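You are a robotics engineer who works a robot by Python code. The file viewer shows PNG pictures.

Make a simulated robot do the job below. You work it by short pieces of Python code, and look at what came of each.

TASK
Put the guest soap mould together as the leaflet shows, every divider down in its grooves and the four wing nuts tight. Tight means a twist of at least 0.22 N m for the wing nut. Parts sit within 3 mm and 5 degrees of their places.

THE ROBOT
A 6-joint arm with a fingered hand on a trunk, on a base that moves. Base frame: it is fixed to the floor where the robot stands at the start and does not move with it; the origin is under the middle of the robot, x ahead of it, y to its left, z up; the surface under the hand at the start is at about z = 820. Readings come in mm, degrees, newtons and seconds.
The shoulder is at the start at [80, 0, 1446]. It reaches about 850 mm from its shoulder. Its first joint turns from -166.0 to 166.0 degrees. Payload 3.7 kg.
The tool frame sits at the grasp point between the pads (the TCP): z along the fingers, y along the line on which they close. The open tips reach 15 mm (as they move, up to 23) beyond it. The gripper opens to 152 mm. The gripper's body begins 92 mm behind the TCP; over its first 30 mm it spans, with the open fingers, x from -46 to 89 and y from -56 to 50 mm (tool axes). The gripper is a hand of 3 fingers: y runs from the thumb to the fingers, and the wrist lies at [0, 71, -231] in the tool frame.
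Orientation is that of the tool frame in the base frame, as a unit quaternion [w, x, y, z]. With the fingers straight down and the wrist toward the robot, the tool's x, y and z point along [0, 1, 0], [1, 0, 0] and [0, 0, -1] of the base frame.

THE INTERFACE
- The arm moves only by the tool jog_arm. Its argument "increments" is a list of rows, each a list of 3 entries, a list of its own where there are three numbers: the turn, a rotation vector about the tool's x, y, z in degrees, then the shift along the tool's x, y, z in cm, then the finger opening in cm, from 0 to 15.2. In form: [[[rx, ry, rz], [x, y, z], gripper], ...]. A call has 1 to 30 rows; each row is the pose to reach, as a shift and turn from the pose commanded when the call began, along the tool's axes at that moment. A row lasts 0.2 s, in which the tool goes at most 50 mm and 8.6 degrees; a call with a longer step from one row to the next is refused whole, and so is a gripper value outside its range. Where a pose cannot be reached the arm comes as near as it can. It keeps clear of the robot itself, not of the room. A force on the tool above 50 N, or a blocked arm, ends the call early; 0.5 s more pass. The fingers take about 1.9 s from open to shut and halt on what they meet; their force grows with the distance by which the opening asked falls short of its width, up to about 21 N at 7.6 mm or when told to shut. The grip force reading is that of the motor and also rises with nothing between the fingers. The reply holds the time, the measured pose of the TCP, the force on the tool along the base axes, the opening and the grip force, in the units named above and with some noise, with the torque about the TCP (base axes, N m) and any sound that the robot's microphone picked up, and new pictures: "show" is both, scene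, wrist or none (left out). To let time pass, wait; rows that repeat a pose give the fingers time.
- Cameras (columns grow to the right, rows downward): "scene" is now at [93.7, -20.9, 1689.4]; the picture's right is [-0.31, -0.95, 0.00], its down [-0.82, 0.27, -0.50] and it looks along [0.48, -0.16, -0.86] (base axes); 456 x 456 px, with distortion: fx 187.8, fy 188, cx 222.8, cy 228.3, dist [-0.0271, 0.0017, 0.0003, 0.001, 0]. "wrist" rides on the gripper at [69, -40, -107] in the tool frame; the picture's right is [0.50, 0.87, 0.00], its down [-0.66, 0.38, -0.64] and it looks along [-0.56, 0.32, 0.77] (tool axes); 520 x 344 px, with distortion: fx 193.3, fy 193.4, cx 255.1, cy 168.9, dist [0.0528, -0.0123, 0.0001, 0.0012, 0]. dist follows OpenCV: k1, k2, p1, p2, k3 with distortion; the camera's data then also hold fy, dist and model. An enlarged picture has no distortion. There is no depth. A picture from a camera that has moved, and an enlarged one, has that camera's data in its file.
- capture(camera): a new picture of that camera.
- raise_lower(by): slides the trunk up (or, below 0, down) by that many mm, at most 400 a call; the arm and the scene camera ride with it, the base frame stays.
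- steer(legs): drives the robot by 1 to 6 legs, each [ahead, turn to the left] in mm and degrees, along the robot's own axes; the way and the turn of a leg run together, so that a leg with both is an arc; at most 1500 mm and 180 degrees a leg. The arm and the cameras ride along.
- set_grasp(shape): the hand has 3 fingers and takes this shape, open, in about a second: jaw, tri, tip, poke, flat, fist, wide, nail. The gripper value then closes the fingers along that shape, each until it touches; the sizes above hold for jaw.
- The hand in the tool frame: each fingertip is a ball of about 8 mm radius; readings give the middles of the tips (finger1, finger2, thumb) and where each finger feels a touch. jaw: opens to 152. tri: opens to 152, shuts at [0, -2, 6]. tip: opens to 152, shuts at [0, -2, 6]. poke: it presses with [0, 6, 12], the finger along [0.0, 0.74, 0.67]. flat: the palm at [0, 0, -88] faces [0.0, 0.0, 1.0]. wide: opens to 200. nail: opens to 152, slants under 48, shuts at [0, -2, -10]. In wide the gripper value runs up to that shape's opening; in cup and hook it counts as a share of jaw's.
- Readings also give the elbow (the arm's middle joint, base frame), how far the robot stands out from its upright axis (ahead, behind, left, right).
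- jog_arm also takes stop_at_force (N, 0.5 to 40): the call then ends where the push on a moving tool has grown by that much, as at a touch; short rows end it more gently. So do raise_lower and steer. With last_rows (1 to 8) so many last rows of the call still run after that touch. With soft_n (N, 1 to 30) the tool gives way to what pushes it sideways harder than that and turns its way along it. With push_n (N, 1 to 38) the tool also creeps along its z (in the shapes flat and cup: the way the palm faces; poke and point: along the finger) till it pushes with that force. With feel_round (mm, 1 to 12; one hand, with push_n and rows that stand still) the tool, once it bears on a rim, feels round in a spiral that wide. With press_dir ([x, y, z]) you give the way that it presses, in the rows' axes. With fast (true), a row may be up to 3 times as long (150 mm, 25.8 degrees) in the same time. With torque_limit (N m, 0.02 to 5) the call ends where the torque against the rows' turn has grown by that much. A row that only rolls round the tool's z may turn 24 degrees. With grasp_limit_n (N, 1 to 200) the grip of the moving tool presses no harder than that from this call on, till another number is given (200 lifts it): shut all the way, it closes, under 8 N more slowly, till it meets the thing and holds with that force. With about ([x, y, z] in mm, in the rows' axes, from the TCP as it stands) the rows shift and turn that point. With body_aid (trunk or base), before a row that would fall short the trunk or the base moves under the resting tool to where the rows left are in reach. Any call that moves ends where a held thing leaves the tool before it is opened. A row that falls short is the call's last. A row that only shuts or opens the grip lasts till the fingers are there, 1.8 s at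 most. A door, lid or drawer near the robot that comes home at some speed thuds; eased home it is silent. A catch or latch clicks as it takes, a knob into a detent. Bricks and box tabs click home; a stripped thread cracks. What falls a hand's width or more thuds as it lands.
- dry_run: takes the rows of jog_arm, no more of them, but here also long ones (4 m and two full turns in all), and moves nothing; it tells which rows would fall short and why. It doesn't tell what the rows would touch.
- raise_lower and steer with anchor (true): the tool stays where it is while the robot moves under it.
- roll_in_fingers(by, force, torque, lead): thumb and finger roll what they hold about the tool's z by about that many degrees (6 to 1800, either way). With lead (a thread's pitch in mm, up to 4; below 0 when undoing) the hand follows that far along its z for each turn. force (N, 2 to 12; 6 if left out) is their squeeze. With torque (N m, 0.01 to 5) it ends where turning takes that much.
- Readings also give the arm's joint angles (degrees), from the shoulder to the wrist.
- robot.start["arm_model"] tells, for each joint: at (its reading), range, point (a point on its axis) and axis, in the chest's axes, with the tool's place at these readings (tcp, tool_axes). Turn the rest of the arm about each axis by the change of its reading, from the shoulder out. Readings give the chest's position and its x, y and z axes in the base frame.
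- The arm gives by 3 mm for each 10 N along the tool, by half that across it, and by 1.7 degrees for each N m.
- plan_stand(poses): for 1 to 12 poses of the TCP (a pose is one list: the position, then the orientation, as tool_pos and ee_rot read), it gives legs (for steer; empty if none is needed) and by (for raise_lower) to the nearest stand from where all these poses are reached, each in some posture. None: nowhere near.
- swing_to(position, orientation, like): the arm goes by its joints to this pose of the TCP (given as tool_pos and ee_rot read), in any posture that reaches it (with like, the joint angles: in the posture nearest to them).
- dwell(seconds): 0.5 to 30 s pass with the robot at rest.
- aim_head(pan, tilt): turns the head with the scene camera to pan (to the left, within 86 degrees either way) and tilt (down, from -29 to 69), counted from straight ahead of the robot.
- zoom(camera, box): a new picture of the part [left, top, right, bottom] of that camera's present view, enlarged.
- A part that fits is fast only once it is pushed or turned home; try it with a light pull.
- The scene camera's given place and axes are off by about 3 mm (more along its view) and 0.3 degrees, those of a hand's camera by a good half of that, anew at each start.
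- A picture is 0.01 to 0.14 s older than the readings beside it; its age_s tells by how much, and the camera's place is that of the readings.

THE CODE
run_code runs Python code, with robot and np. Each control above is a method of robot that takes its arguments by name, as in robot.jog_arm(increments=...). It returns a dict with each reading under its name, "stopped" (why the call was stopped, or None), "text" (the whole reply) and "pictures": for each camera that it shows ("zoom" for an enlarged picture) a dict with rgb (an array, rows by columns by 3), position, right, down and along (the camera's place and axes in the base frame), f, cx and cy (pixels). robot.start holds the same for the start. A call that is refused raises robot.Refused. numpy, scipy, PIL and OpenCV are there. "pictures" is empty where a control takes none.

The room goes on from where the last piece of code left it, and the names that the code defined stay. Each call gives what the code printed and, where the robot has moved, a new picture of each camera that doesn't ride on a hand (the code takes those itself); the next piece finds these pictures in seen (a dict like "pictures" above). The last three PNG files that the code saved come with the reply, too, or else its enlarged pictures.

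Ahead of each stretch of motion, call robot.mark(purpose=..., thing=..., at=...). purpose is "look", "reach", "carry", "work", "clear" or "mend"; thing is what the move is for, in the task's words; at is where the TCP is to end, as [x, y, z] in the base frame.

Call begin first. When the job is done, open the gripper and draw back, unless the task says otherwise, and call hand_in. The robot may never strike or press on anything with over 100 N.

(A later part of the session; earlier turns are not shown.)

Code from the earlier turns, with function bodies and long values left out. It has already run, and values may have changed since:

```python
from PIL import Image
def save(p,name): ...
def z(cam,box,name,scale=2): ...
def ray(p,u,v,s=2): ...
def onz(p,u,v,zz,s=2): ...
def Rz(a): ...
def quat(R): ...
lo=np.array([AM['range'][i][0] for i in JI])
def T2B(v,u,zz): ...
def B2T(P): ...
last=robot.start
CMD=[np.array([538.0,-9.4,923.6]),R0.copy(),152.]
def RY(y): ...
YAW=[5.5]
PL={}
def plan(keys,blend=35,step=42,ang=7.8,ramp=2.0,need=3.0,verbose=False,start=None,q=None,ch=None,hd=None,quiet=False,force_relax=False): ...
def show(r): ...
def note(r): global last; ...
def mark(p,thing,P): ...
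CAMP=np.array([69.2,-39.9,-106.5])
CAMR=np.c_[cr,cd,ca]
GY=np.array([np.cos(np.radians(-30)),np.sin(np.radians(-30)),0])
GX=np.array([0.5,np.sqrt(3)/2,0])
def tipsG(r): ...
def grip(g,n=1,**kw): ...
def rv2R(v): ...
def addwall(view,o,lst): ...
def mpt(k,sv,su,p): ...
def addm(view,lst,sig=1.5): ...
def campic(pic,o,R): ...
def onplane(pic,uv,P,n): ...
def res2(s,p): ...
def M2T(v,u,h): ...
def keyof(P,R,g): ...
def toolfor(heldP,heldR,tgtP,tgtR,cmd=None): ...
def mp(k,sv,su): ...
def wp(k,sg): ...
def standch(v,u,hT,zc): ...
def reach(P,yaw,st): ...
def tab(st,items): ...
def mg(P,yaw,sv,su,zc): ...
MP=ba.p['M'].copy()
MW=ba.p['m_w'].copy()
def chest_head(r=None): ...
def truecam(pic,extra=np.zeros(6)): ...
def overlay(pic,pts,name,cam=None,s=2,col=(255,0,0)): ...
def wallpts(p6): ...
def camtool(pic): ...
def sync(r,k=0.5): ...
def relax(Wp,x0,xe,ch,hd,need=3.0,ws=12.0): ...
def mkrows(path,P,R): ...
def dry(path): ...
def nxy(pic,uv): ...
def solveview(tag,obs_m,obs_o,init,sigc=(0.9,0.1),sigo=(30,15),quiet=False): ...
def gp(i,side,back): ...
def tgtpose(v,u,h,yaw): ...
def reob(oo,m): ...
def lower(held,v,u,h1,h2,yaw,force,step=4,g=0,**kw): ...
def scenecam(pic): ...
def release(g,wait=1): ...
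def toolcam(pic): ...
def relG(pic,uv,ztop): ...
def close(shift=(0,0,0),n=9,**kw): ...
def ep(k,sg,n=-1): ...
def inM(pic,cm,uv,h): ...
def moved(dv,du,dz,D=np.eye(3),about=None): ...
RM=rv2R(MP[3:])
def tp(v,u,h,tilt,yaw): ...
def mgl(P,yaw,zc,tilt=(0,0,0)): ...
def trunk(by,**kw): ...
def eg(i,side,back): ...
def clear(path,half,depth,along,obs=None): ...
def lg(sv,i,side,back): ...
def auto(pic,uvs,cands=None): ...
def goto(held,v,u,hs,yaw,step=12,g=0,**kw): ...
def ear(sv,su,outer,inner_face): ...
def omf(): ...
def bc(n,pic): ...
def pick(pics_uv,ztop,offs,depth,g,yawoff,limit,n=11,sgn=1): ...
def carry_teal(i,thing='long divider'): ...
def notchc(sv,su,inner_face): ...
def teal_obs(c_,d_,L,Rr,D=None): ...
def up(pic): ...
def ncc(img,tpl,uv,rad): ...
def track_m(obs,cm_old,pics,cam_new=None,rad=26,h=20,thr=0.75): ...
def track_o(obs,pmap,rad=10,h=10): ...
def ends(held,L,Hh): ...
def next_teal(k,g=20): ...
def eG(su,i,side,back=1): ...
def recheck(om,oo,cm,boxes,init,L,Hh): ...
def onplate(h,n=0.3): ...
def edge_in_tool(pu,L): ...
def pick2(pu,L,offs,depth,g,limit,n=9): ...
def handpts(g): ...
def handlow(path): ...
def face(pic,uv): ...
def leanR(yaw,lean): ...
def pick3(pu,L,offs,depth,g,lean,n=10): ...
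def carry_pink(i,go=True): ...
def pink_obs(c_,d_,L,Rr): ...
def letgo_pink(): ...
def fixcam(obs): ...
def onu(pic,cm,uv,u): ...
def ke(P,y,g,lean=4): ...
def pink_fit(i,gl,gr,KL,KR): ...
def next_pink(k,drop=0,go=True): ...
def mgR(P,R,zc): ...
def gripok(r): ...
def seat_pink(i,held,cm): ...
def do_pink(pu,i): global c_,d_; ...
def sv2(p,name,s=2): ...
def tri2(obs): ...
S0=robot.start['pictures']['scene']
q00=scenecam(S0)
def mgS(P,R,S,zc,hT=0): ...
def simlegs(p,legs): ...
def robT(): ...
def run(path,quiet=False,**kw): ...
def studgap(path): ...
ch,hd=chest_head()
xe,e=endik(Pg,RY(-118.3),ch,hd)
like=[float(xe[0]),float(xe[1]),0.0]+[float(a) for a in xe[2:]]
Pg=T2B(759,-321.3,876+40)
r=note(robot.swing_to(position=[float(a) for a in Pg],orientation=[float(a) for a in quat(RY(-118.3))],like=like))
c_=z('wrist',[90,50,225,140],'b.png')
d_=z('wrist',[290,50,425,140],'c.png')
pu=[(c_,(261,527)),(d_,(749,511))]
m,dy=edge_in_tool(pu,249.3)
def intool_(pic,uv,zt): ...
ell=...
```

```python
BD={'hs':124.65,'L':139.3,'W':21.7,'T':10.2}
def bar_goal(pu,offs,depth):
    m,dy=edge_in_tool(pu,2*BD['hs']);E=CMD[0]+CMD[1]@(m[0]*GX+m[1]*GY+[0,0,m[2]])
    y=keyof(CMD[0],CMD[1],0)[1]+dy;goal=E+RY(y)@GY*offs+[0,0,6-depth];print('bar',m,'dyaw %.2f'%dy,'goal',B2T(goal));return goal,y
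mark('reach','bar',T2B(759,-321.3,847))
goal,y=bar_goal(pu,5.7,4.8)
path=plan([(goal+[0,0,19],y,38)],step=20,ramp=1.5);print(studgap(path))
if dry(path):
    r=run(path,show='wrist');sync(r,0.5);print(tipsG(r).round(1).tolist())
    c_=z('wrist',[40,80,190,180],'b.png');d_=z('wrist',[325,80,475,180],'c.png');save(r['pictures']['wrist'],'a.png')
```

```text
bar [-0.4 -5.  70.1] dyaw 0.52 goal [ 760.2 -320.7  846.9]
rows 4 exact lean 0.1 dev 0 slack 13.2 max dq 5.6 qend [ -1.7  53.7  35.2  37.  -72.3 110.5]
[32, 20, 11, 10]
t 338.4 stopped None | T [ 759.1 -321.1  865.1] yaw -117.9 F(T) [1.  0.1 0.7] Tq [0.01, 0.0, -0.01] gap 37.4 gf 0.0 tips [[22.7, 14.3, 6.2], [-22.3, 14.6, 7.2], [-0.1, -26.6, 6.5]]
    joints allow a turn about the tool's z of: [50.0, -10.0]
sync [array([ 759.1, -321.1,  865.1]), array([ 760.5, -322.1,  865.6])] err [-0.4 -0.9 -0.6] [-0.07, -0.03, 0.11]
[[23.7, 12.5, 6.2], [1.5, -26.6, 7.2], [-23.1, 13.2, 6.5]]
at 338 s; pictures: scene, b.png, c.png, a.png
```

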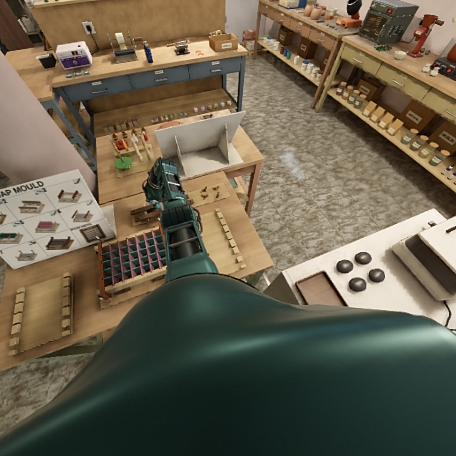

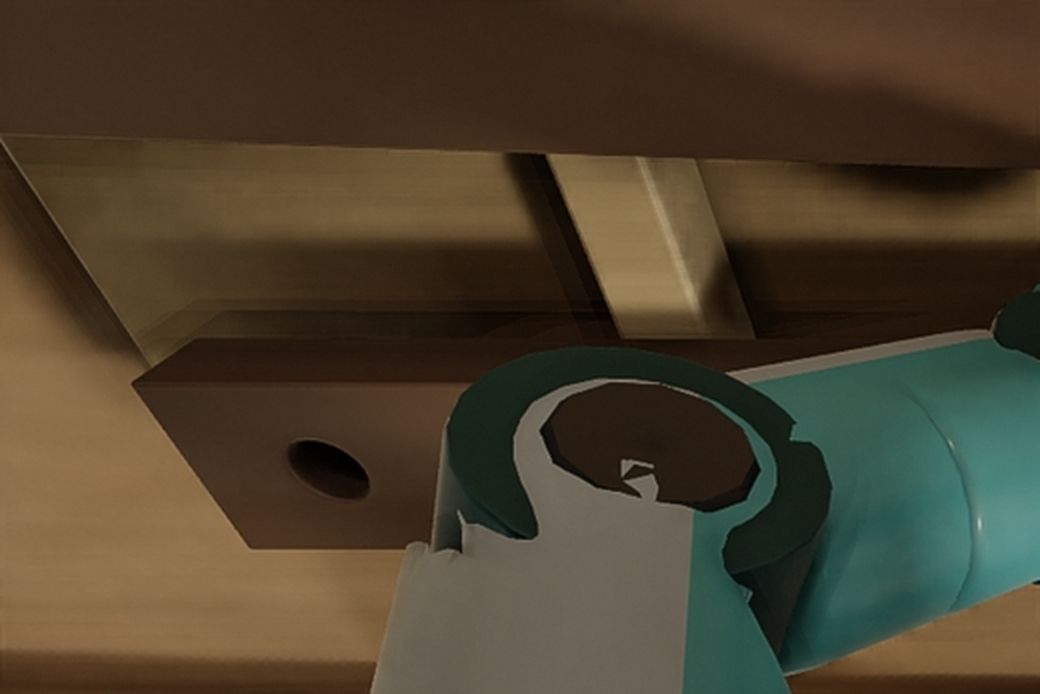

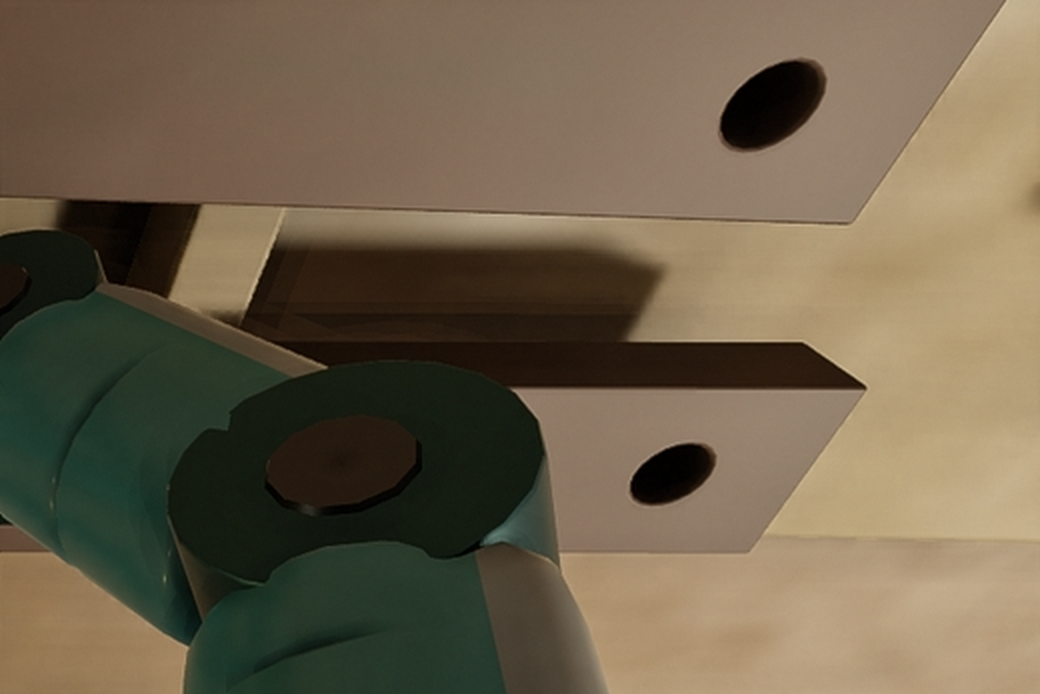

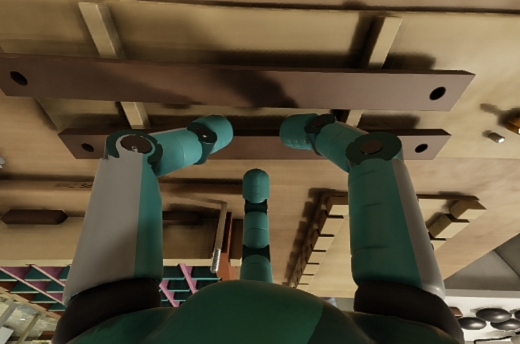

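```python
goal,y=bar_goal([(c_,(329,468)),(d_,(673,474))],6.2,4.8)
path=plan([(goal+[0,0,14],y,38),(goal,y,38)],blend=2,step=7,ramp=1.5)
if dry(path):
    r=run(path,stop_at_force=4)
    if not r['stopped']:
        r=grip(19,1,show='wrist');print(tipsG(r).round(1).tolist());save(r['pictures']['wrist'],'a.png')
```

```text
bar [-0.5 -5.3 19.1] dyaw -0.13 goal [ 760.9 -320.6  847.7]
rows 4 exact lean 0.0 dev 0 slack 3.7 max dq 3.6 qend [ -1.7  56.3  25.7  38.6 -66.7 106. ]
t 339.9 stopped None | T [ 760.6 -320.6  848. ] yaw -118.0 F(T) [0.6 0.5 0.1] Tq [0.01, 0.02, -0.01] gap 37.4 gf 0.1 tips [[22.7, 14.3, 6.2], [-22.3, 14.6, 7.2], [-0.1, -26.6, 6.5]]
    joints allow a turn about the tool's z of: [50.0, 0.0]
t 340.8 stopped None | T [ 760.6 -320.6  847.7] yaw -117.9 F(T) [-0.4 -0.4  0.7] Tq [0.02, -0.02, 0.0] gap 28.8 gf 20.9 tips [[18.0, 10.8, 5.8], [-21.4, 11.4, 7.4], [0.7, -21.1, 4.8]]
    mean force: [0.01, -0.21, 0.25] | touch: [[13.0, 13.8, 6.6], [-14.6, 9.0, 6.0], [-6.2, -19.3, 6.1]] | joints allow a turn about the tool's z of: [50.0, 0.0]
[[18.4, 10.2, 5.8], [-0.8, -24.2, 7.4], [-17.9, 11.2, 4.8]]
at 341 s; pictures: scene, a.png
```

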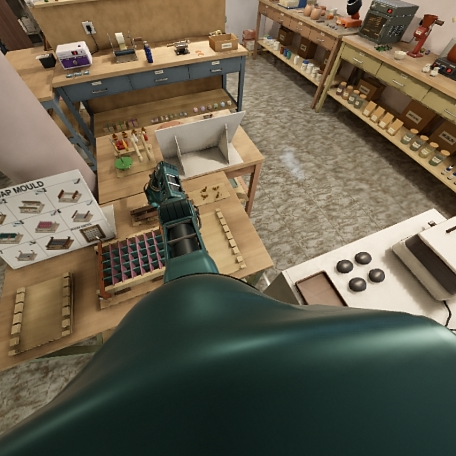

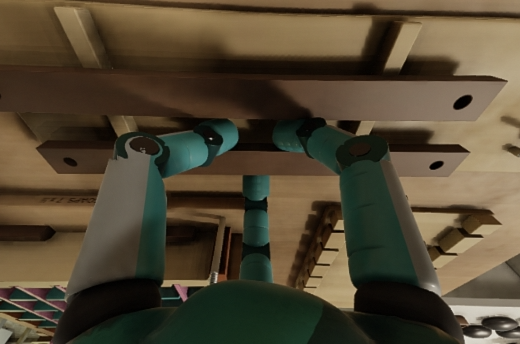

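```python
S9=z('scene',[0,165,130,295],'a.png')
im=Image.fromarray(np.asarray(S0['rgb']).astype('uint8')).crop((110,145,230,235)).resize((960,720),Image.LANCZOS);im.save('b.png')
```

```text
at 341 s; pictures: a.png, b.png
```

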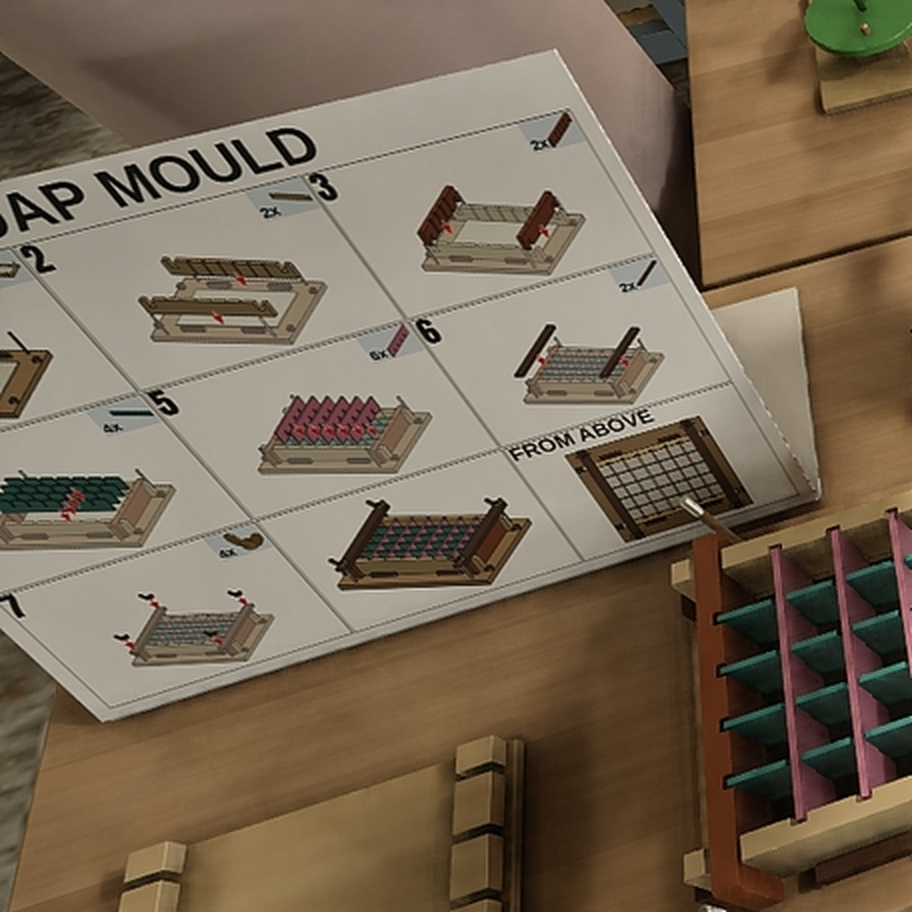

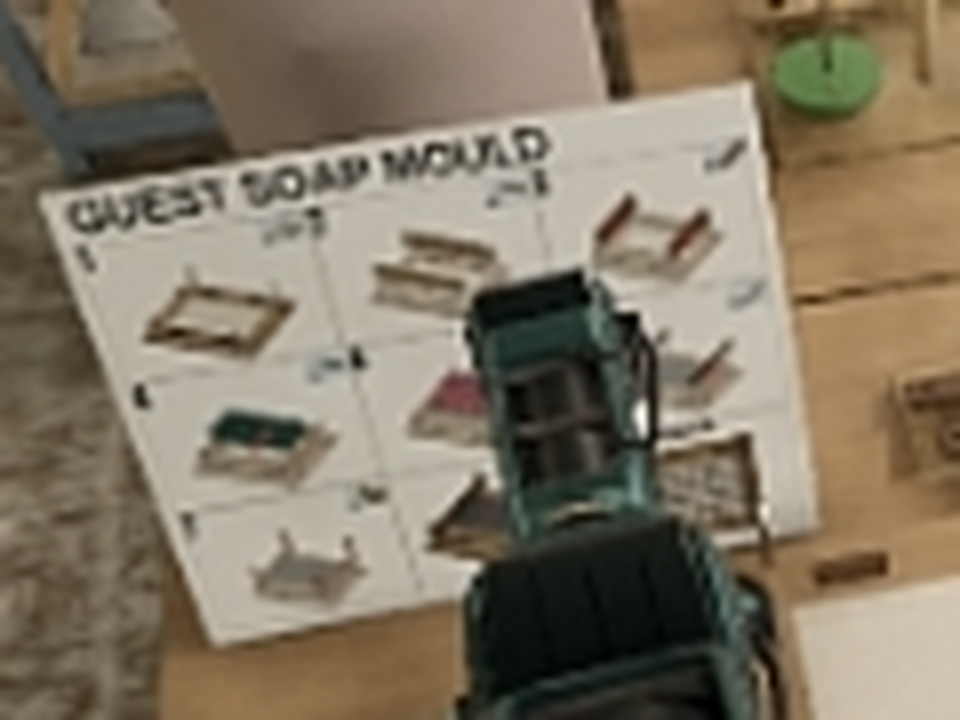

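```python
q9=scenecam(S9)
top=tri2([(q9,(555,48)),(q00,((110+747/8)*2,(145+82/8)*2))]);foot=onz(q9,818,499,823);footL=onz(q9,102,720,823);print(top,foot,footL)
LEAF=(foot[0],823.,(top[0][0]-foot[0])/(top[0][2]-823),foot[1])
def leafgap(pts):
    """least distance of (point,radius) pairs from the leaflet"""
    m=1e3
    for w,rad in pts:
        dv=(LEAF[0]+LEAF[2]*(w[2]-LEAF[1])-w[0])/np.hypot(1,LEAF[2]);du=max(0,LEAF[3]-w[1])
        m=min(m,(np.hypot(max(dv,0),du) if du>0 else dv)-rad)
    return int(m)
def barpts(p,R): return [(B2T(p+R@(GX*s+GY*t+[0,0,11])),0) for s in np.linspace(-140,140,29) for t in (4,-18)]
def handw(p,R,g): return [(B2T(p+R@x),rad) for x,rad in handpts(g)]
ch,hd=chest_head();ch2=ch+[0,0,80];st=(CMD[0]+[0,0,80],CMD[1],19,keyof(*CMD)[1]);tg=M2T(0,124.5+7,86)
ks=[(T2B(660,-235,933),-85,19),(T2B(575,-120,933),-45,19),(T2B(tg[0],tg[1]-16,931),-29.8,19)]
path=plan(ks,blend=[40,40],step=30,ang=6,ramp=2.5,start=st,ch=ch2,hd=hd,verbose=True)
print([leafgap(barpts(p,R)+handw(p,R,g)) for p,R,g in path],[int(min(w[2] for w,_ in barpts(p,R))) for p,R,g in path])
for zc in (1370,1390,1400): print(zc,[mgR((554.3,-38,z_),RY(-29.8),zc) for z_ in (931,920,894)])
```

```text
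(array([ 864.8,  -81.8, 1081.7]), [0.4, 0.4]) [709.4 -84.5 823. ] [706.8 336.4 823. ]
[ 757.  -316.4  928. ] -116 lean 0.2 19 [ -2.   55.4  27.8  38.6 -68.8 105.7]
[ 749.  -307.2  928.4] -113 lean 0.6 19 [ -2.7  53.8  31.2  38.7 -72.3 104.9]
[ 737.3 -293.8  928.9] -108 lean 1.1 19 [ -3.9  51.8  35.6  38.9 -76.8 103.9]
[ 722.8 -278.6  929.7] -102 lean 1.6 19 [ -5.3  49.5  40.5  39.2 -81.7 102.6]
[ 706.6 -263.1  930.5] -97 lean 1.9 19 [ -6.9  47.2  45.6  39.6 -86.8 101.1]
[ 689.8 -247.9  931.3] -90 lean 1.9 19 [ -8.6  44.9  50.4  40.  -91.5  99.4]
[ 673.1 -232.7  932. ] -84 lean 1.9 19 [-10.4  42.8  54.6  40.4 -95.7  97.6]
[ 657.3 -217.6  932.5] -79 lean 1.7 19 [-12.4  41.2  57.9  40.8 -99.4  95.5]
[ 642.6 -202.2  932.8] -73 lean 1.4 19 [ -14.5   40.    60.3   41.  -102.6   93.3]
[ 629.2 -186.4  932.9] -67 lean 1.3 19 [ -16.7   39.3   61.7   41.1 -105.3   91. ]
[ 617.  -169.9  932.9] -61 lean 1.2 19 [ -19.1   39.    62.1   41.  -107.6   88.4]
[ 605.7 -152.3  932.7] -55 lean 1.1 19 [ -21.6   39.3   61.6   40.8 -109.4   85.7]
[ 595.  -133.4  932.5] -50 lean 1.1 19 [ -24.3   39.9   60.3   40.4 -110.7   82.9]
[ 584.5 -113.1  932.1] -44 lean 0.9 19 [ -27.2   40.9   58.5   39.9 -111.6   80. ]
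[574.2 -92.5 931.7] -39 lean 0.7 19 [ -30.    41.9   56.3   39.3 -112.    77.2]
[564.8 -73.8 931.3] -35 lean 0.3 19 [ -32.5   43.    54.2   38.7 -112.    74.7]
[557.8 -60.6 931.1] -32 lean 0.1 19 [ -34.3   43.8   52.4   38.2 -112.    72.8]
[554.3 -54.1 931. ] -30 lean 0.0 19 [ -35.2   44.4   51.4   37.8 -112.    71.7]
rows 18 relaxed lean 1.9 dev 12 slack 0.0 max dq 5.0 qend [ -35.2   44.4   51.4   37.8 -112.    71.7]
[92, 87, 85, 93, 109, 106, 98, 97, 101, 110, 113, 107, 98, 71, 53, 53, 59, 62] [916, 916, 916, 916, 917, 917, 918, 919, 919, 919, 920, 919, 919, 919, 919, 919, 919, 920]
1370 [(2, 50), (4, 48), (9, 41)]
1390 [(5, 46), (8, 42), (13, 32)]
1400 [(8, 43), (10, 39), (7, 26)]
at 341 s; pictures: none, as the robot has not moved
```

```python
mark('carry','bar',T2B(554.3,-38,896))
r=trunk(82)
print(tipsG(r).round(1).tolist())
if r['grip_force']>12:
    ks=[(T2B(660,-235,933),-85,19),(T2B(575,-115,933),-45,19),(T2B(tg[0],tg[1]-10,930),-29.8,19)]
    path=plan(ks,blend=[40,40],step=30,ang=6,ramp=2.5)
    if dry(path):
        r=run(path,show='wrist');sync(r);print(tipsG(r).round(1).tolist())
        BB=[[15,85,165,200],[350,85,500,200]]
        save(r['pictures']['wrist'],'a.png');c_=z('wrist',BB[0],'b.png');d_=z('wrist',BB[1],'c.png')
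```

```text
t 342.3 stopped None | T [ 759.8 -320.   930.8] yaw -117.9 F(T) [-0.3  0.5  0.1] Tq [-0.01, -0.0, -0.02] gap 24.4 gf 13.8 tips [[7.2, 3.9, -0.8], [-23.2, 13.7, 8.4], [0.0, -9.7, 1.2]]
    touch: [[4.3, 5.8, 1.0], [-18.6, 11.4, 7.2], [-3.4, -6.4, 1.3]]
chest 1309.7 -> 1391.8
[[7.0, 4.3, -0.8], [0.3, -26.9, 8.4], [-8.4, 4.8, 1.2]]
rows 18 exact lean 0.0 dev 0 slack 0.1 max dq 8.3 qend [ -35.8   45.4   48.6   37.6 -110.3   71. ]
t 346.3 stopped None | T [553.7 -49.8 931.5] yaw -29.6 F(T) [ 0.  -0.4  0.1] Tq [-0.01, 0.02, 0.02] gap 24.4 gf 14.5 tips [[7.2, 3.9, -0.8], [-23.2, 13.7, 8.4], [0.0, -9.7, 1.2]]
    touch: [[4.4, 5.4, 1.4], [-19.0, 11.4, 7.6], [-3.9, -7.8, 2.5]] | joints allow a turn about the tool's z of: [100.0, -40.0]
sync [array([553.7, -49.8, 931.5]), array([554.6, -47.9, 932.9])] err [-0.1 -0.7  2.2] [0.18, -0.01, 0.11]
[[7.0, 4.3, -0.8], [0.3, -26.9, 8.4], [-8.4, 4.8, 1.2]]
at 346 s; pictures: scene, a.png, b.png, c.png
```

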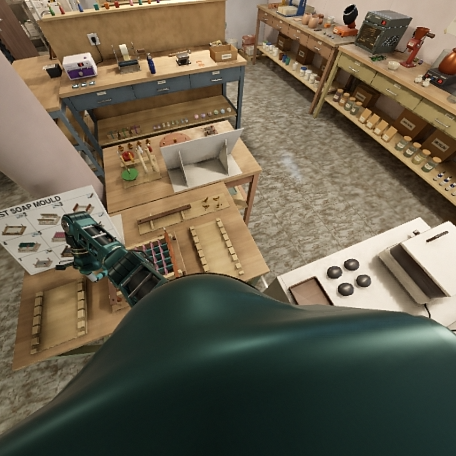

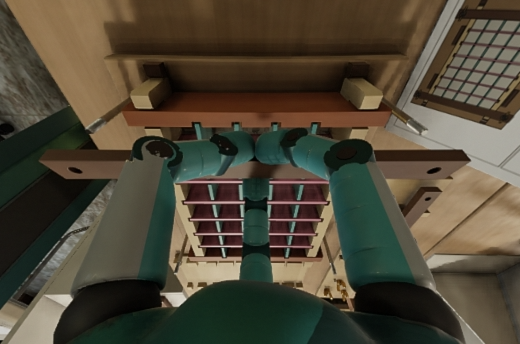

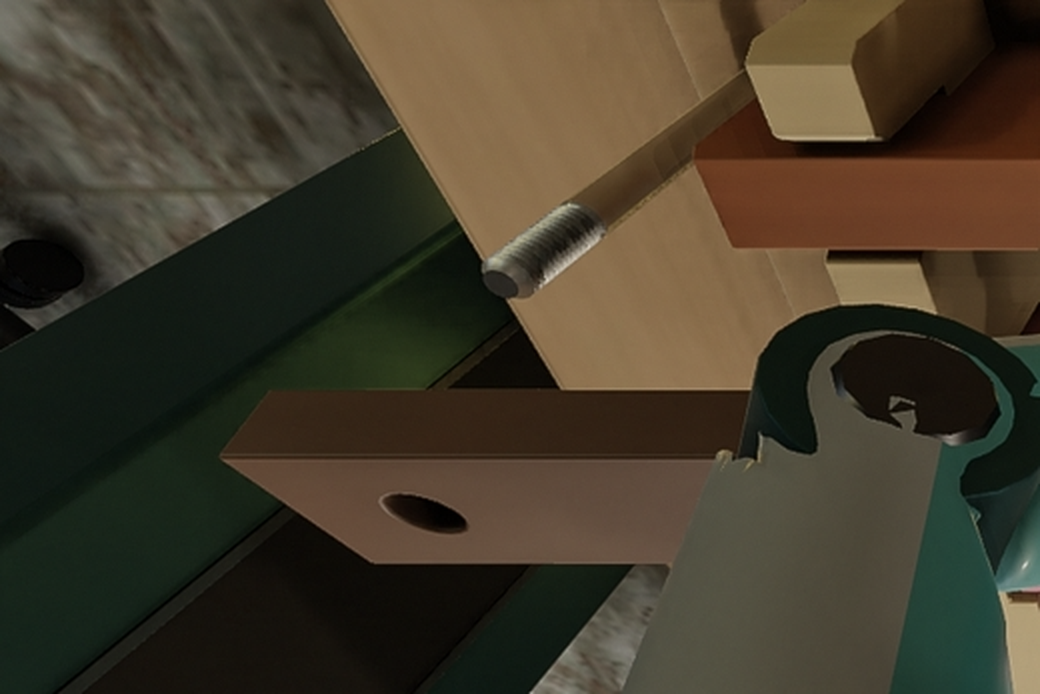

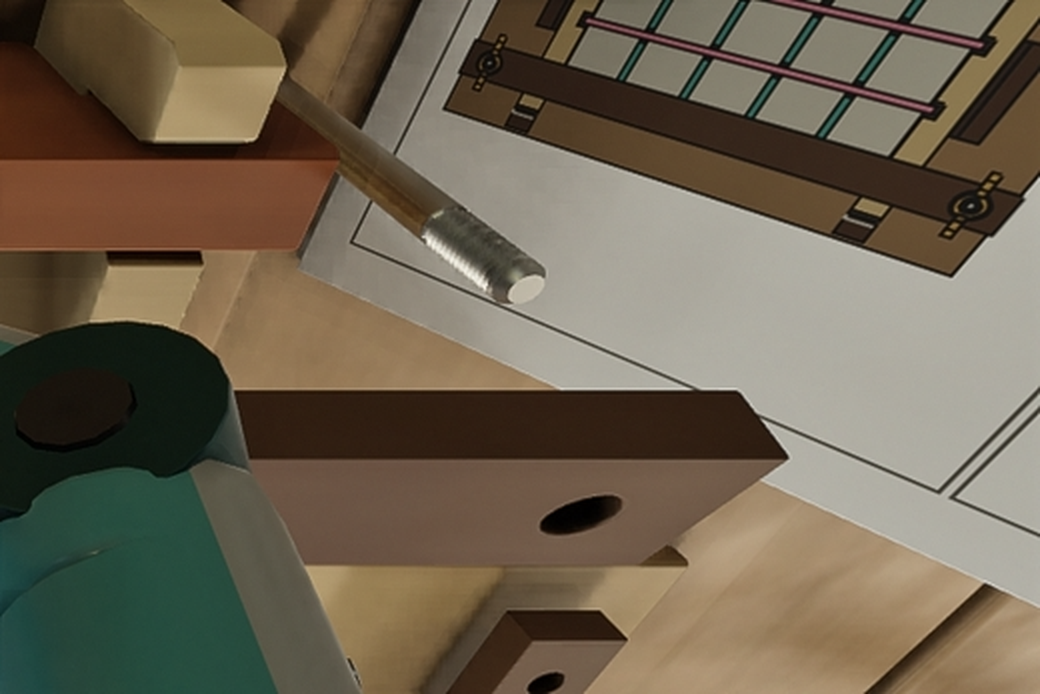

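```python
def bar_obs(c_,d_,KL,KR):
    out=[];w=BD['W']/2
    for pic,sg,k in ((c_,1,KL),(d_,-1,KR)):
        M={'h':(0,sg*BD['hs'],0),'t':(w,sg*BD['L'],0),'b':(w,sg*BD['L'],-BD['T']),'f':(-w,sg*BD['L'],0)}
        for n,uv in k.items():
            if n in M: out.append((pic,M[n],uv))
            else: out.append((pic,(M[n[1]][0],0,M[n[1]][2]),uv,(0,1,0)))
    return out
def holes(held): 
    for sg in (1,-1): print('hole low end',(RM.T@(held[0]+held[1]@np.array([0,sg*BD['hs'],-BD['T']])-MP[:3])).round(2).tolist())
om=[(c_,mp('st',-1,1),(499,285)),(d_,mp('st',1,1),(527,289))]*3+[(c_,(-96.4,143.4,46.4),(746,66)),(d_,(96.9,143.4,46.4),(286,67)),
    (c_,(0,131,46.4),(800,158),(1,0,0)),(d_,(0,131,46.4),(200,160),(1,0,0))]
oo=bar_obs(c_,d_,{'h':(424,513),'t':(220,457),'b':(269,391),'f':(374,563),'et':(700,457),'eb':(700,391),'ef':(650,563)},{'h':(581,514),'t':(790,458),'b':(738,391),'et':(260,459),'eb':(260,391),'ef':(330,565)})
held,cm=solveview('bar1',om,oo,[0,112,93,0,0,90],sigc=(1.2,0.12));holes(held)
Rt=cm[1]@(CAMR@rv2R(MW[3:])).T;tcp=cm[0]-Rt@(CAMP+CAMR@MW[:3]);x=Rt.T@(held[0]-tcp);print('top centre in G',x@GX,x@GY,x[2])
for t in last['fingertips']+[t for t in last['touch'] if t]: print((held[1].T@(tcp+Rt@np.array(t)-held[0])).round(1))
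print(inM(c_,cm,(499,285),67.5),inM(d_,cm,(527,289),67.5))
```

```text
bar1 cam [-0.77, -0.45, 2.42, -0.21, 0.01, -0.03] 
  obj in mould [-2.11, 108.4, 92.74] tilt [15.38, -0.25, 0.4] sd [0.67, 0.13, 0.13, 0.44, 0.21, 0.22] rms 1.36 bad [(6, [0.1, 2.8]), (7, [-1.1, 3.7]), (8, [-2.9, 0.0]), (9, [-3.1, 0.0]), (12, [2.7, -1.8])]
hole low end [-126.72, 110.31, 82.26]
hole low end [122.57, 111.91, 83.56]
top centre in G -1.7010983367341121 -11.713548274399624 0.3402374827514207
[15.7 -8.8 -3.2]
[-16.8  -1.8  -3.7]
[15.8  6.6 -5.2]
[12.  -8.6 -4.5]
[-12.   -2.   -4.2]
[11.3  6.9 -5.3]
[-124.8  124.2   67.5] [124.7 124.2  67.5]
at 346 s; pictures: none, as the robot has not moved
```

```python
for roll in (0,4,8):
  print('left-over roll',roll)
  for zc in (1200,1240,1280,1320,1350,1392):
    out=[]
    for h in (92,80,68,56.6):
        P,R=toolfor(*held,M2T(0,124.5,h),RM@rv2R((roll,0,0))@Rz(90));out.append(mgR(B2T(P),R,zc))
    print(' ',zc,out)
P,R=toolfor(*held,*tgtpose(0,124.5,56.6,90));print(B2T(P),keyof(P,R,0),handlow([(P,R,10)]))
```

```text
left-over roll 0
  1200 [(-16, 47), (-14, 47), (-13, 46), (-11, 45)]
  1240 [(-11, 44), (-9, 43), (-8, 42), (-6, 40)]
  1280 [(-5, 39), (-3, 37), (-1, 34), (1, 31)]
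  1320 [(2, 29), (5, 24), 'far', 'far']
  1350 ['far', 'far', 'far', 'far']
  1392 ['far', 'far', 'far', 'far']
left-over roll 4
  1200 [(-16, 53), (-15, 53), (-14, 52), (-13, 51)]
  1240 [(-12, 51), (-11, 50), (-9, 49), (-8, 47)]
  1280 [(-7, 47), (-5, 45), (-3, 43), (-1, 41)]
  1320 [(0, 40), (1, 37), (4, 33), (7, 29)]
  1350 [(5, 31), (6, 25), 'far', 'far']
  1392 ['far', 'far', 'far', 'far']
left-over roll 8
  1200 [(-16, 59), (-15, 58), (-14, 57), (-13, 57)]
  1240 [(-13, 56), (-11, 55), (-10, 54), (-8, 53)]
  1280 [(-8, 53), (-6, 51), (-4, 49), (-3, 48)]
  1320 [(-2, 47), (0, 44), (1, 42), (3, 39)]
  1350 [(2, 40), (5, 37), (8, 33), (8, 27)]
  1392 [(4, 23), 'far', 'far', 'far']
[556.3 -32.8 891.6] (array([550.6, -85.9, 891.6]), np.float64(-30.152765526941504), 0, (np.float64(-15.201849726190897), np.float64(1.709732306802313))) [875]
at 346 s; pictures: none, as the robot has not moved
```

```python
ROLL=3
def barpose(held,v,u,h,yaw,roll): return toolfor(*held,M2T(v,u,h),RM@rv2R((roll,0,0))@Rz(yaw))
P,R=barpose(held,0,124.3,85+76,90,ROLL)
path=plan([keyof(P,R,19)],step=22,ang=4,ramp=1.5,need=0.5,verbose=True)
if not PL['relaxed'] and dry(path):
    r=run(path)
    if not r['stopped']:
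        r=trunk(-76);r['pictures']=robot.capture(camera='wrist')['pictures'];sync(r,0.5);print(tipsG(r).round(1).tolist(),r['joint angles'])
        save(r['pictures']['wrist'],'a.png');c_=z('wrist',BB[0],'b.png');d_=z('wrist',BB[1],'c.png')
```

```text
[554.3 -46.6 938.4] -30 lean 1.8 19 [ -36.5   47.    47.3   36.7 -111.2   72.5]
[556.5 -41.9 954.4] -30 lean 4.5 19 [ -37.8   50.1   44.7   35.2 -112.2   74.7]
[557.8 -37.2 972.8] -30 lean 7.7 19 [ -39.1   53.4   41.8   33.4 -113.4   77.2]
[558.  -33.6 989. ] -30 lean 10.4 19 [ -40.4   56.3   39.2   31.9 -114.3   79.3]
[556.3 -32.8 996.6] -30 lean 12.3 19 [ -41.1   57.8   37.5   30.9 -114.7   80.6]
rows 5 relaxed lean 12.3 dev 3 slack 0.0 max dq 3.4 qend [ -41.1   57.8   37.5   30.9 -114.7   80.6]
at 346 s; pictures: none, as the robot has not moved
```

```python
P,R=barpose(held,0,124.3,83+63,90,ROLL)
path=plan([keyof(P,R,19)],step=20,ang=4,ramp=1.5,need=0.5,verbose=True)
if PL['slack']>=0 and dry(path):
    r=run(path)
    if not r['stopped']:
        r=trunk(-63);r['pictures']=robot.capture(camera='wrist')['pictures'];sync(r,0.5);print(tipsG(r).round(1).tolist(),r['joint angles'])
        save(r['pictures']['wrist'],'a.png');c_=z('wrist',BB[0],'b.png');d_=z('wrist',BB[1],'c.png')
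```

```text
[554.4 -47.1 935.7] -30 lean 1.0 19 [ -36.2   46.2   48.3   37.  -111.    72.1]
[555.  -42.8 949.5] -30 lean 4.4 19 [ -37.8   49.2   45.5   35.1 -111.8   74.6]
[555.6 -38.5 963.2] -30 lean 7.8 19 [ -39.2   52.6   41.4   33.  -112.2   76.7]
[556.2 -34.2 977. ] -30 lean 11.2 19 [ -40.6   56.7   35.6   30.8 -111.8   78.2]
[556.3 -32.8 981.6] -30 lean 12.3 19 [ -41.1   58.3   33.1   30.1 -111.4   78.5]
rows 5 exact lean 12.3 dev 0 slack 2.3 max dq 5.8 qend [ -41.1   58.3   33.1   30.1 -111.4   78.5]
t 348.0 stopped None | T [554.8 -33.4 980.9] yaw -29.5 F(T) [-0.2 -0.5 -0.6] Tq [0.02, -0.01, -0.03] gap 24.4 gf 14.0 tips [[7.2, 3.9, -0.8], [-23.2, 13.7, 8.4], [0.0, -9.7, 1.2]]
    touch: [[4.6, 5.5, 0.9], [-17.1, 10.7, 7.4], [-4.4, -7.2, 2.6]] | joints allow a turn about the tool's z of: [100.0, 0.0]
t 349.3 stopped None | T [554.7 -32.2 918.5] yaw -29.5 F(T) [ 0.5  0.1 -1.6] Tq [-0.04, -0.0, 0.0] gap 24.4 gf 14.4 tips [[7.2, 3.9, -0.8], [-23.2, 13.7, 8.4], [0.0, -9.7, 1.2]]
    touch: [[3.9, 5.5, 0.6], [-17.7, 10.5, 7.0], [-4.3, -6.2, 1.9]]
chest 1391.8 -> 1327.6
sync [array([554.7, -32.2, 918.5]), array([556.2, -33.3, 918.6])] err [-0.9  0.1 -0.1] [-0.03, 0.16, 0.15]
[[7.0, 4.3, -0.8], [0.3, -26.9, 8.4], [-8.4, 4.8, 1.2]] [-41.2, 58.0, 0.0, 33.9, 30.2, -112.0, 78.7]
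at 349 s; pictures: scene, a.png, b.png, c.png
```

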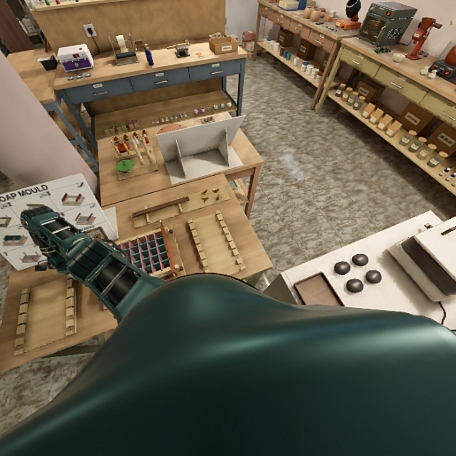

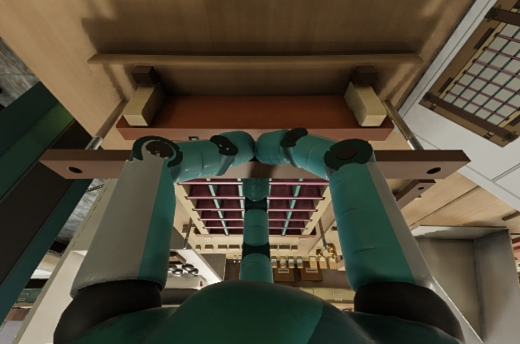

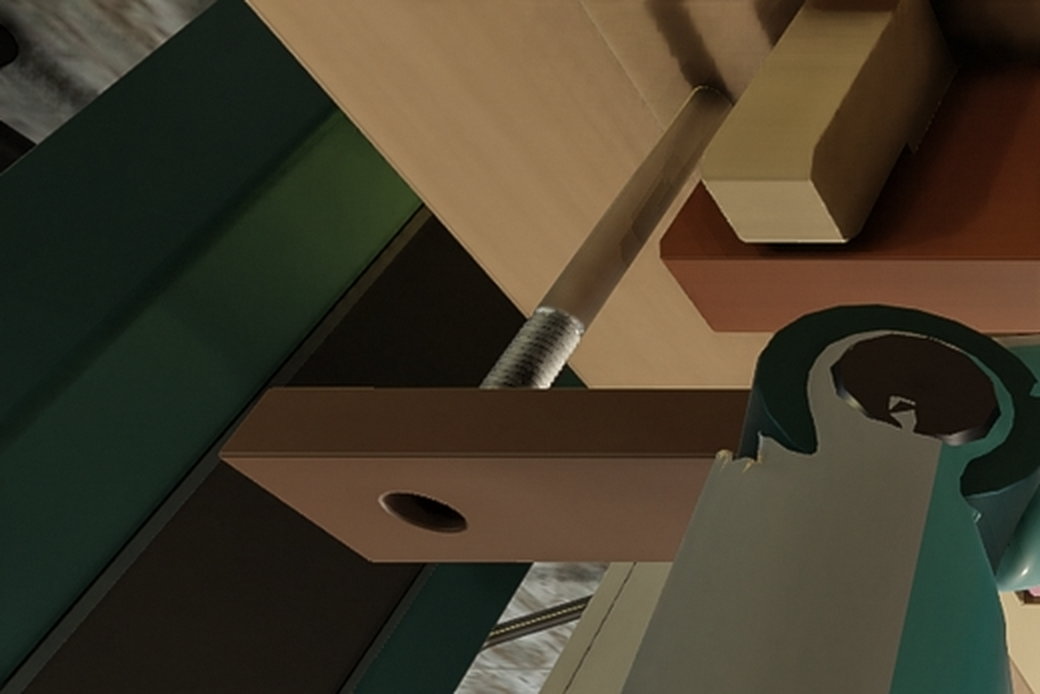

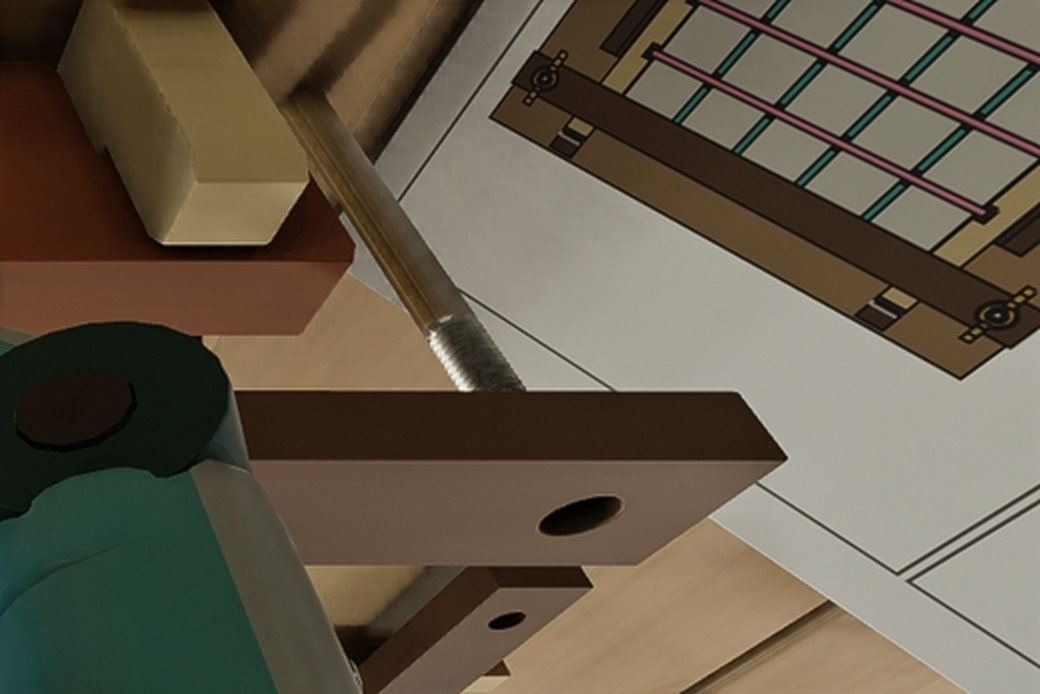

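```python
c0,d0=om[0][0],om[1][0];cm0=cm
def onaxis(pic,cm,uv,vu):
    o,d=ray(campic(pic,*cm),*uv);o=RM.T@(o-MP[:3]);d=RM.T@d;t=((np.array(vu)-o[:2])@d[:2])/(d[:2]@d[:2]);return o+t*d
print(onaxis(c0,cm0,(586,218),(-124.7,124.3)),onaxis(d0,cm0,(444,222),(124.7,124.3)))
E=[inM(c0,cm0,(746,66),46.4),inM(c0,cm0,(852,66),46.4),inM(d0,cm0,(286,67),46.4),inM(d0,cm0,(177,67),46.4),inM(c0,cm0,(695,158),46.4),inM(d0,cm0,(339,161),46.4),inM(c0,cm0,(734,248),46.4),inM(d0,cm0,(298,250),46.4)]
print(np.round(E,1).tolist())
hth=0.5*(onaxis(c0,cm0,(586,218),(-124.7,124.3))[2]+onaxis(d0,cm0,(444,222),(124.7,124.3))[2])
sL=np.array([-124.7,124.3,0]);sR=np.array([124.7,124.3,0])
om=[(c_,sL+[0,0,hth],(561,320)),(d_,sR+[0,0,hth],(448.5,326.5))]+[(p,X,uv) for p,X,uv in zip((c_,c_,d_,d_,c_,d_,c_,d_),E,((704,180),(811,180),(307,182),(197,182),(660,259),(351,263),(716,331),(301,335)))]+[(c_,sL,(517,387),(0,0,1)),(d_,sR,(494,391),(0,0,1)),(c_,sL,(714,99),(0,0,1)),(d_,sR,(305,102),(0,0,1))]
oo=bar_obs(c_,d_,{'h':(423,512),'t':(219,455),'b':(269,389),'f':(373,561),'et':(700,456),'eb':(700,389),'ef':(650,562)},{'h':(580,515),'t':(788,459),'b':(737,393),'f':(638,565),'et':(260,460),'eb':(260,392),'ef':(330,565)})
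held,cm=solveview('bar1',om,oo,[0,124,83,0,0,90],sigc=(1.2,0.15));holes(held)
```

```text
[-124.7  124.2   49.3] [124.8 124.4  49.8]
[[-96.2, 143.9, 46.4], [-82.7, 144.0, 46.4], [96.8, 144.1, 46.4], [82.9, 144.1, 46.4], [-108.1, 131.6, 46.4], [109.1, 131.6, 46.4], [-108.3, 118.2, 46.4], [109.2, 118.3, 46.4]]
bar1 cam [-0.27, -0.11, 0.55, -0.11, -0.04, 0.01] 
  obj in mould [-0.14, 124.36, 82.51] tilt [2.98, 0.13, 0.06] sd [0.65, 0.13, 0.12, 0.37, 0.18, 0.23] rms 1.30 bad [(0, [0.1, -2.7]), (1, [0.8, -3.6]), (5, [-3.0, 0.6]), (6, [2.5, -0.1]), (10, [-3.1, 0.0]), (23, [-0.8, -2.9]), (26, [-2.5, 0.0])]
hole low end [-124.81, 124.76, 72.61]
hole low end [124.49, 125.03, 72.04]
at 349 s; pictures: none, as the robot has not moved
```

```python
ks=[keyof(*barpose(held,0,123.8,h,90,ROLL),19) for h in (80,71)]
path=plan(ks,blend=1,step=3,ramp=1.2,need=1);print(PL)
if PL['q'][2]>24 and not PL['relaxed']:
    z0=last['tool_pos'][2];r=run(path,stop_at_force=4,show='wrist');print('sank',z0-r['tool_pos'][2],r['joint angles'])
    c_=z('wrist',BB[0],'b.png');d_=z('wrist',BB[1],'c.png')
```

```text
rows 6 exact lean 12.3 dev 0 slack 2.0 max dq 0.9 qend [ -41.    58.3   31.    29.6 -109.6   77.2]
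{'slack': np.float64(1.9599084238516156), 'q': array([ -41. ,   58.3,   31. ,   29.6, -109.6,   77.2]), 'yaw': np.float64(-30.140019273472433), 'lean': np.float64(12.315661337283549), 'relaxed': False}
t 350.8 stopped None | T [555.8 -33.5 906.7] yaw -29.5 F(T) [-1.4 -0.2  0.5] Tq [0.0, -0.02, 0.01] gap 24.4 gf 14.5 tips [[7.2, 3.9, -0.8], [-23.2, 13.7, 8.4], [0.0, -9.7, 1.2]]
    touch: [[3.5, 5.9, 1.7], [-17.8, 11.1, 7.6], [-3.6, -7.0, 2.7]] | joints allow a turn about the tool's z of: [100.0, 0.0]
sank 11.799999999999955 [-41.1, 59.2, 0.0, 28.6, 29.4, -108.5, 76.5]
at 351 s; pictures: scene, b.png, c.png
```

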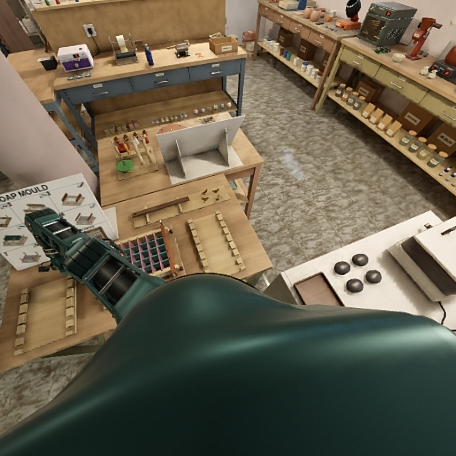

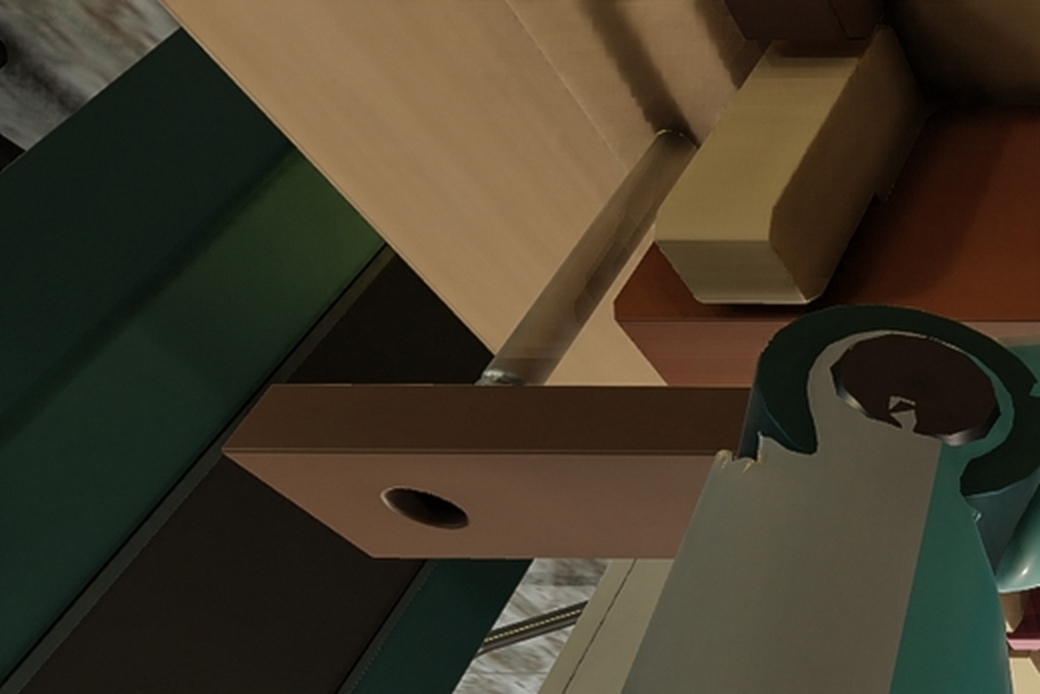

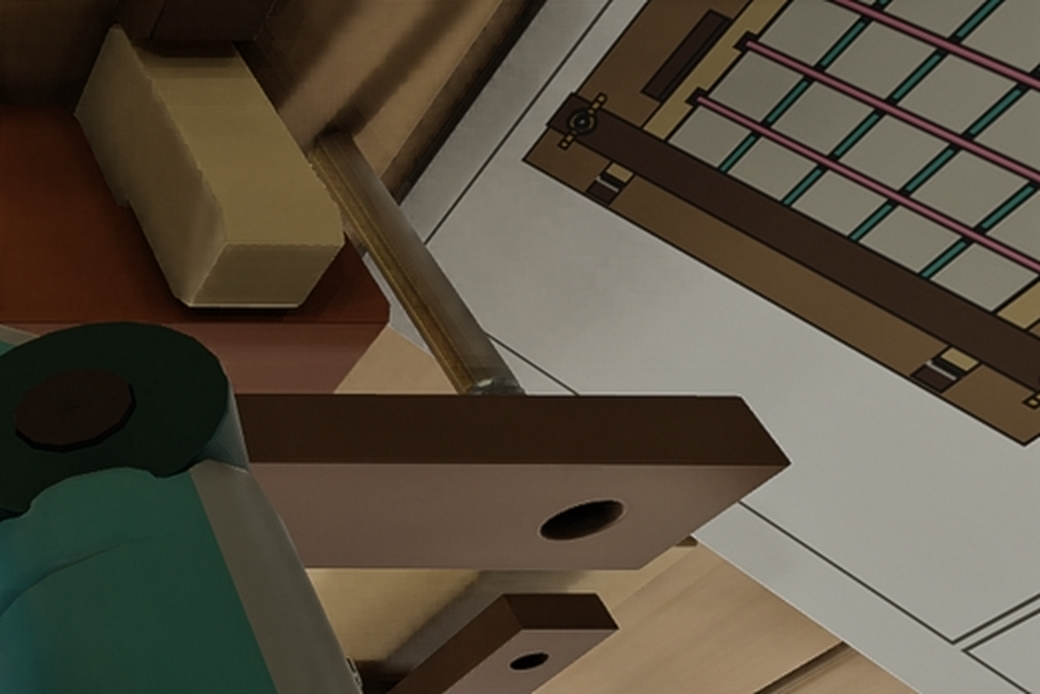

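```python
z0=last['tool_pos'][2]
r=trunk(-15,stop_at_force=4);print('sank',z0-r['tool_pos'][2],r['joint angles'])
CMD[0]=np.array(r['tool_pos'],float) if r['stopped'] else CMD[0]
c_=z('wrist',BB[0],'b.png');d_=z('wrist',BB[1],'c.png')
```

```text
t 352.3 stopped None | T [556.1 -33.7 891.9] yaw -29.5 F(T) [-0.4 -0.5  1.6] Tq [-0.01, 0.02, 0.01] gap 24.4 gf 14.0 tips [[7.2, 3.9, -0.8], [-23.2, 13.7, 8.4], [0.0, -9.7, 1.2]]
    touch: [[3.4, 6.1, 1.0], [-17.9, 10.5, 7.0], [-4.0, -6.3, 2.4]]
chest 1327.7 -> 1314.8
sank 14.800000000000068 [-41.1, 59.3, 0.0, 28.4, 29.3, -108.3, 76.5]
at 352 s; pictures: scene, b.png, c.png
```

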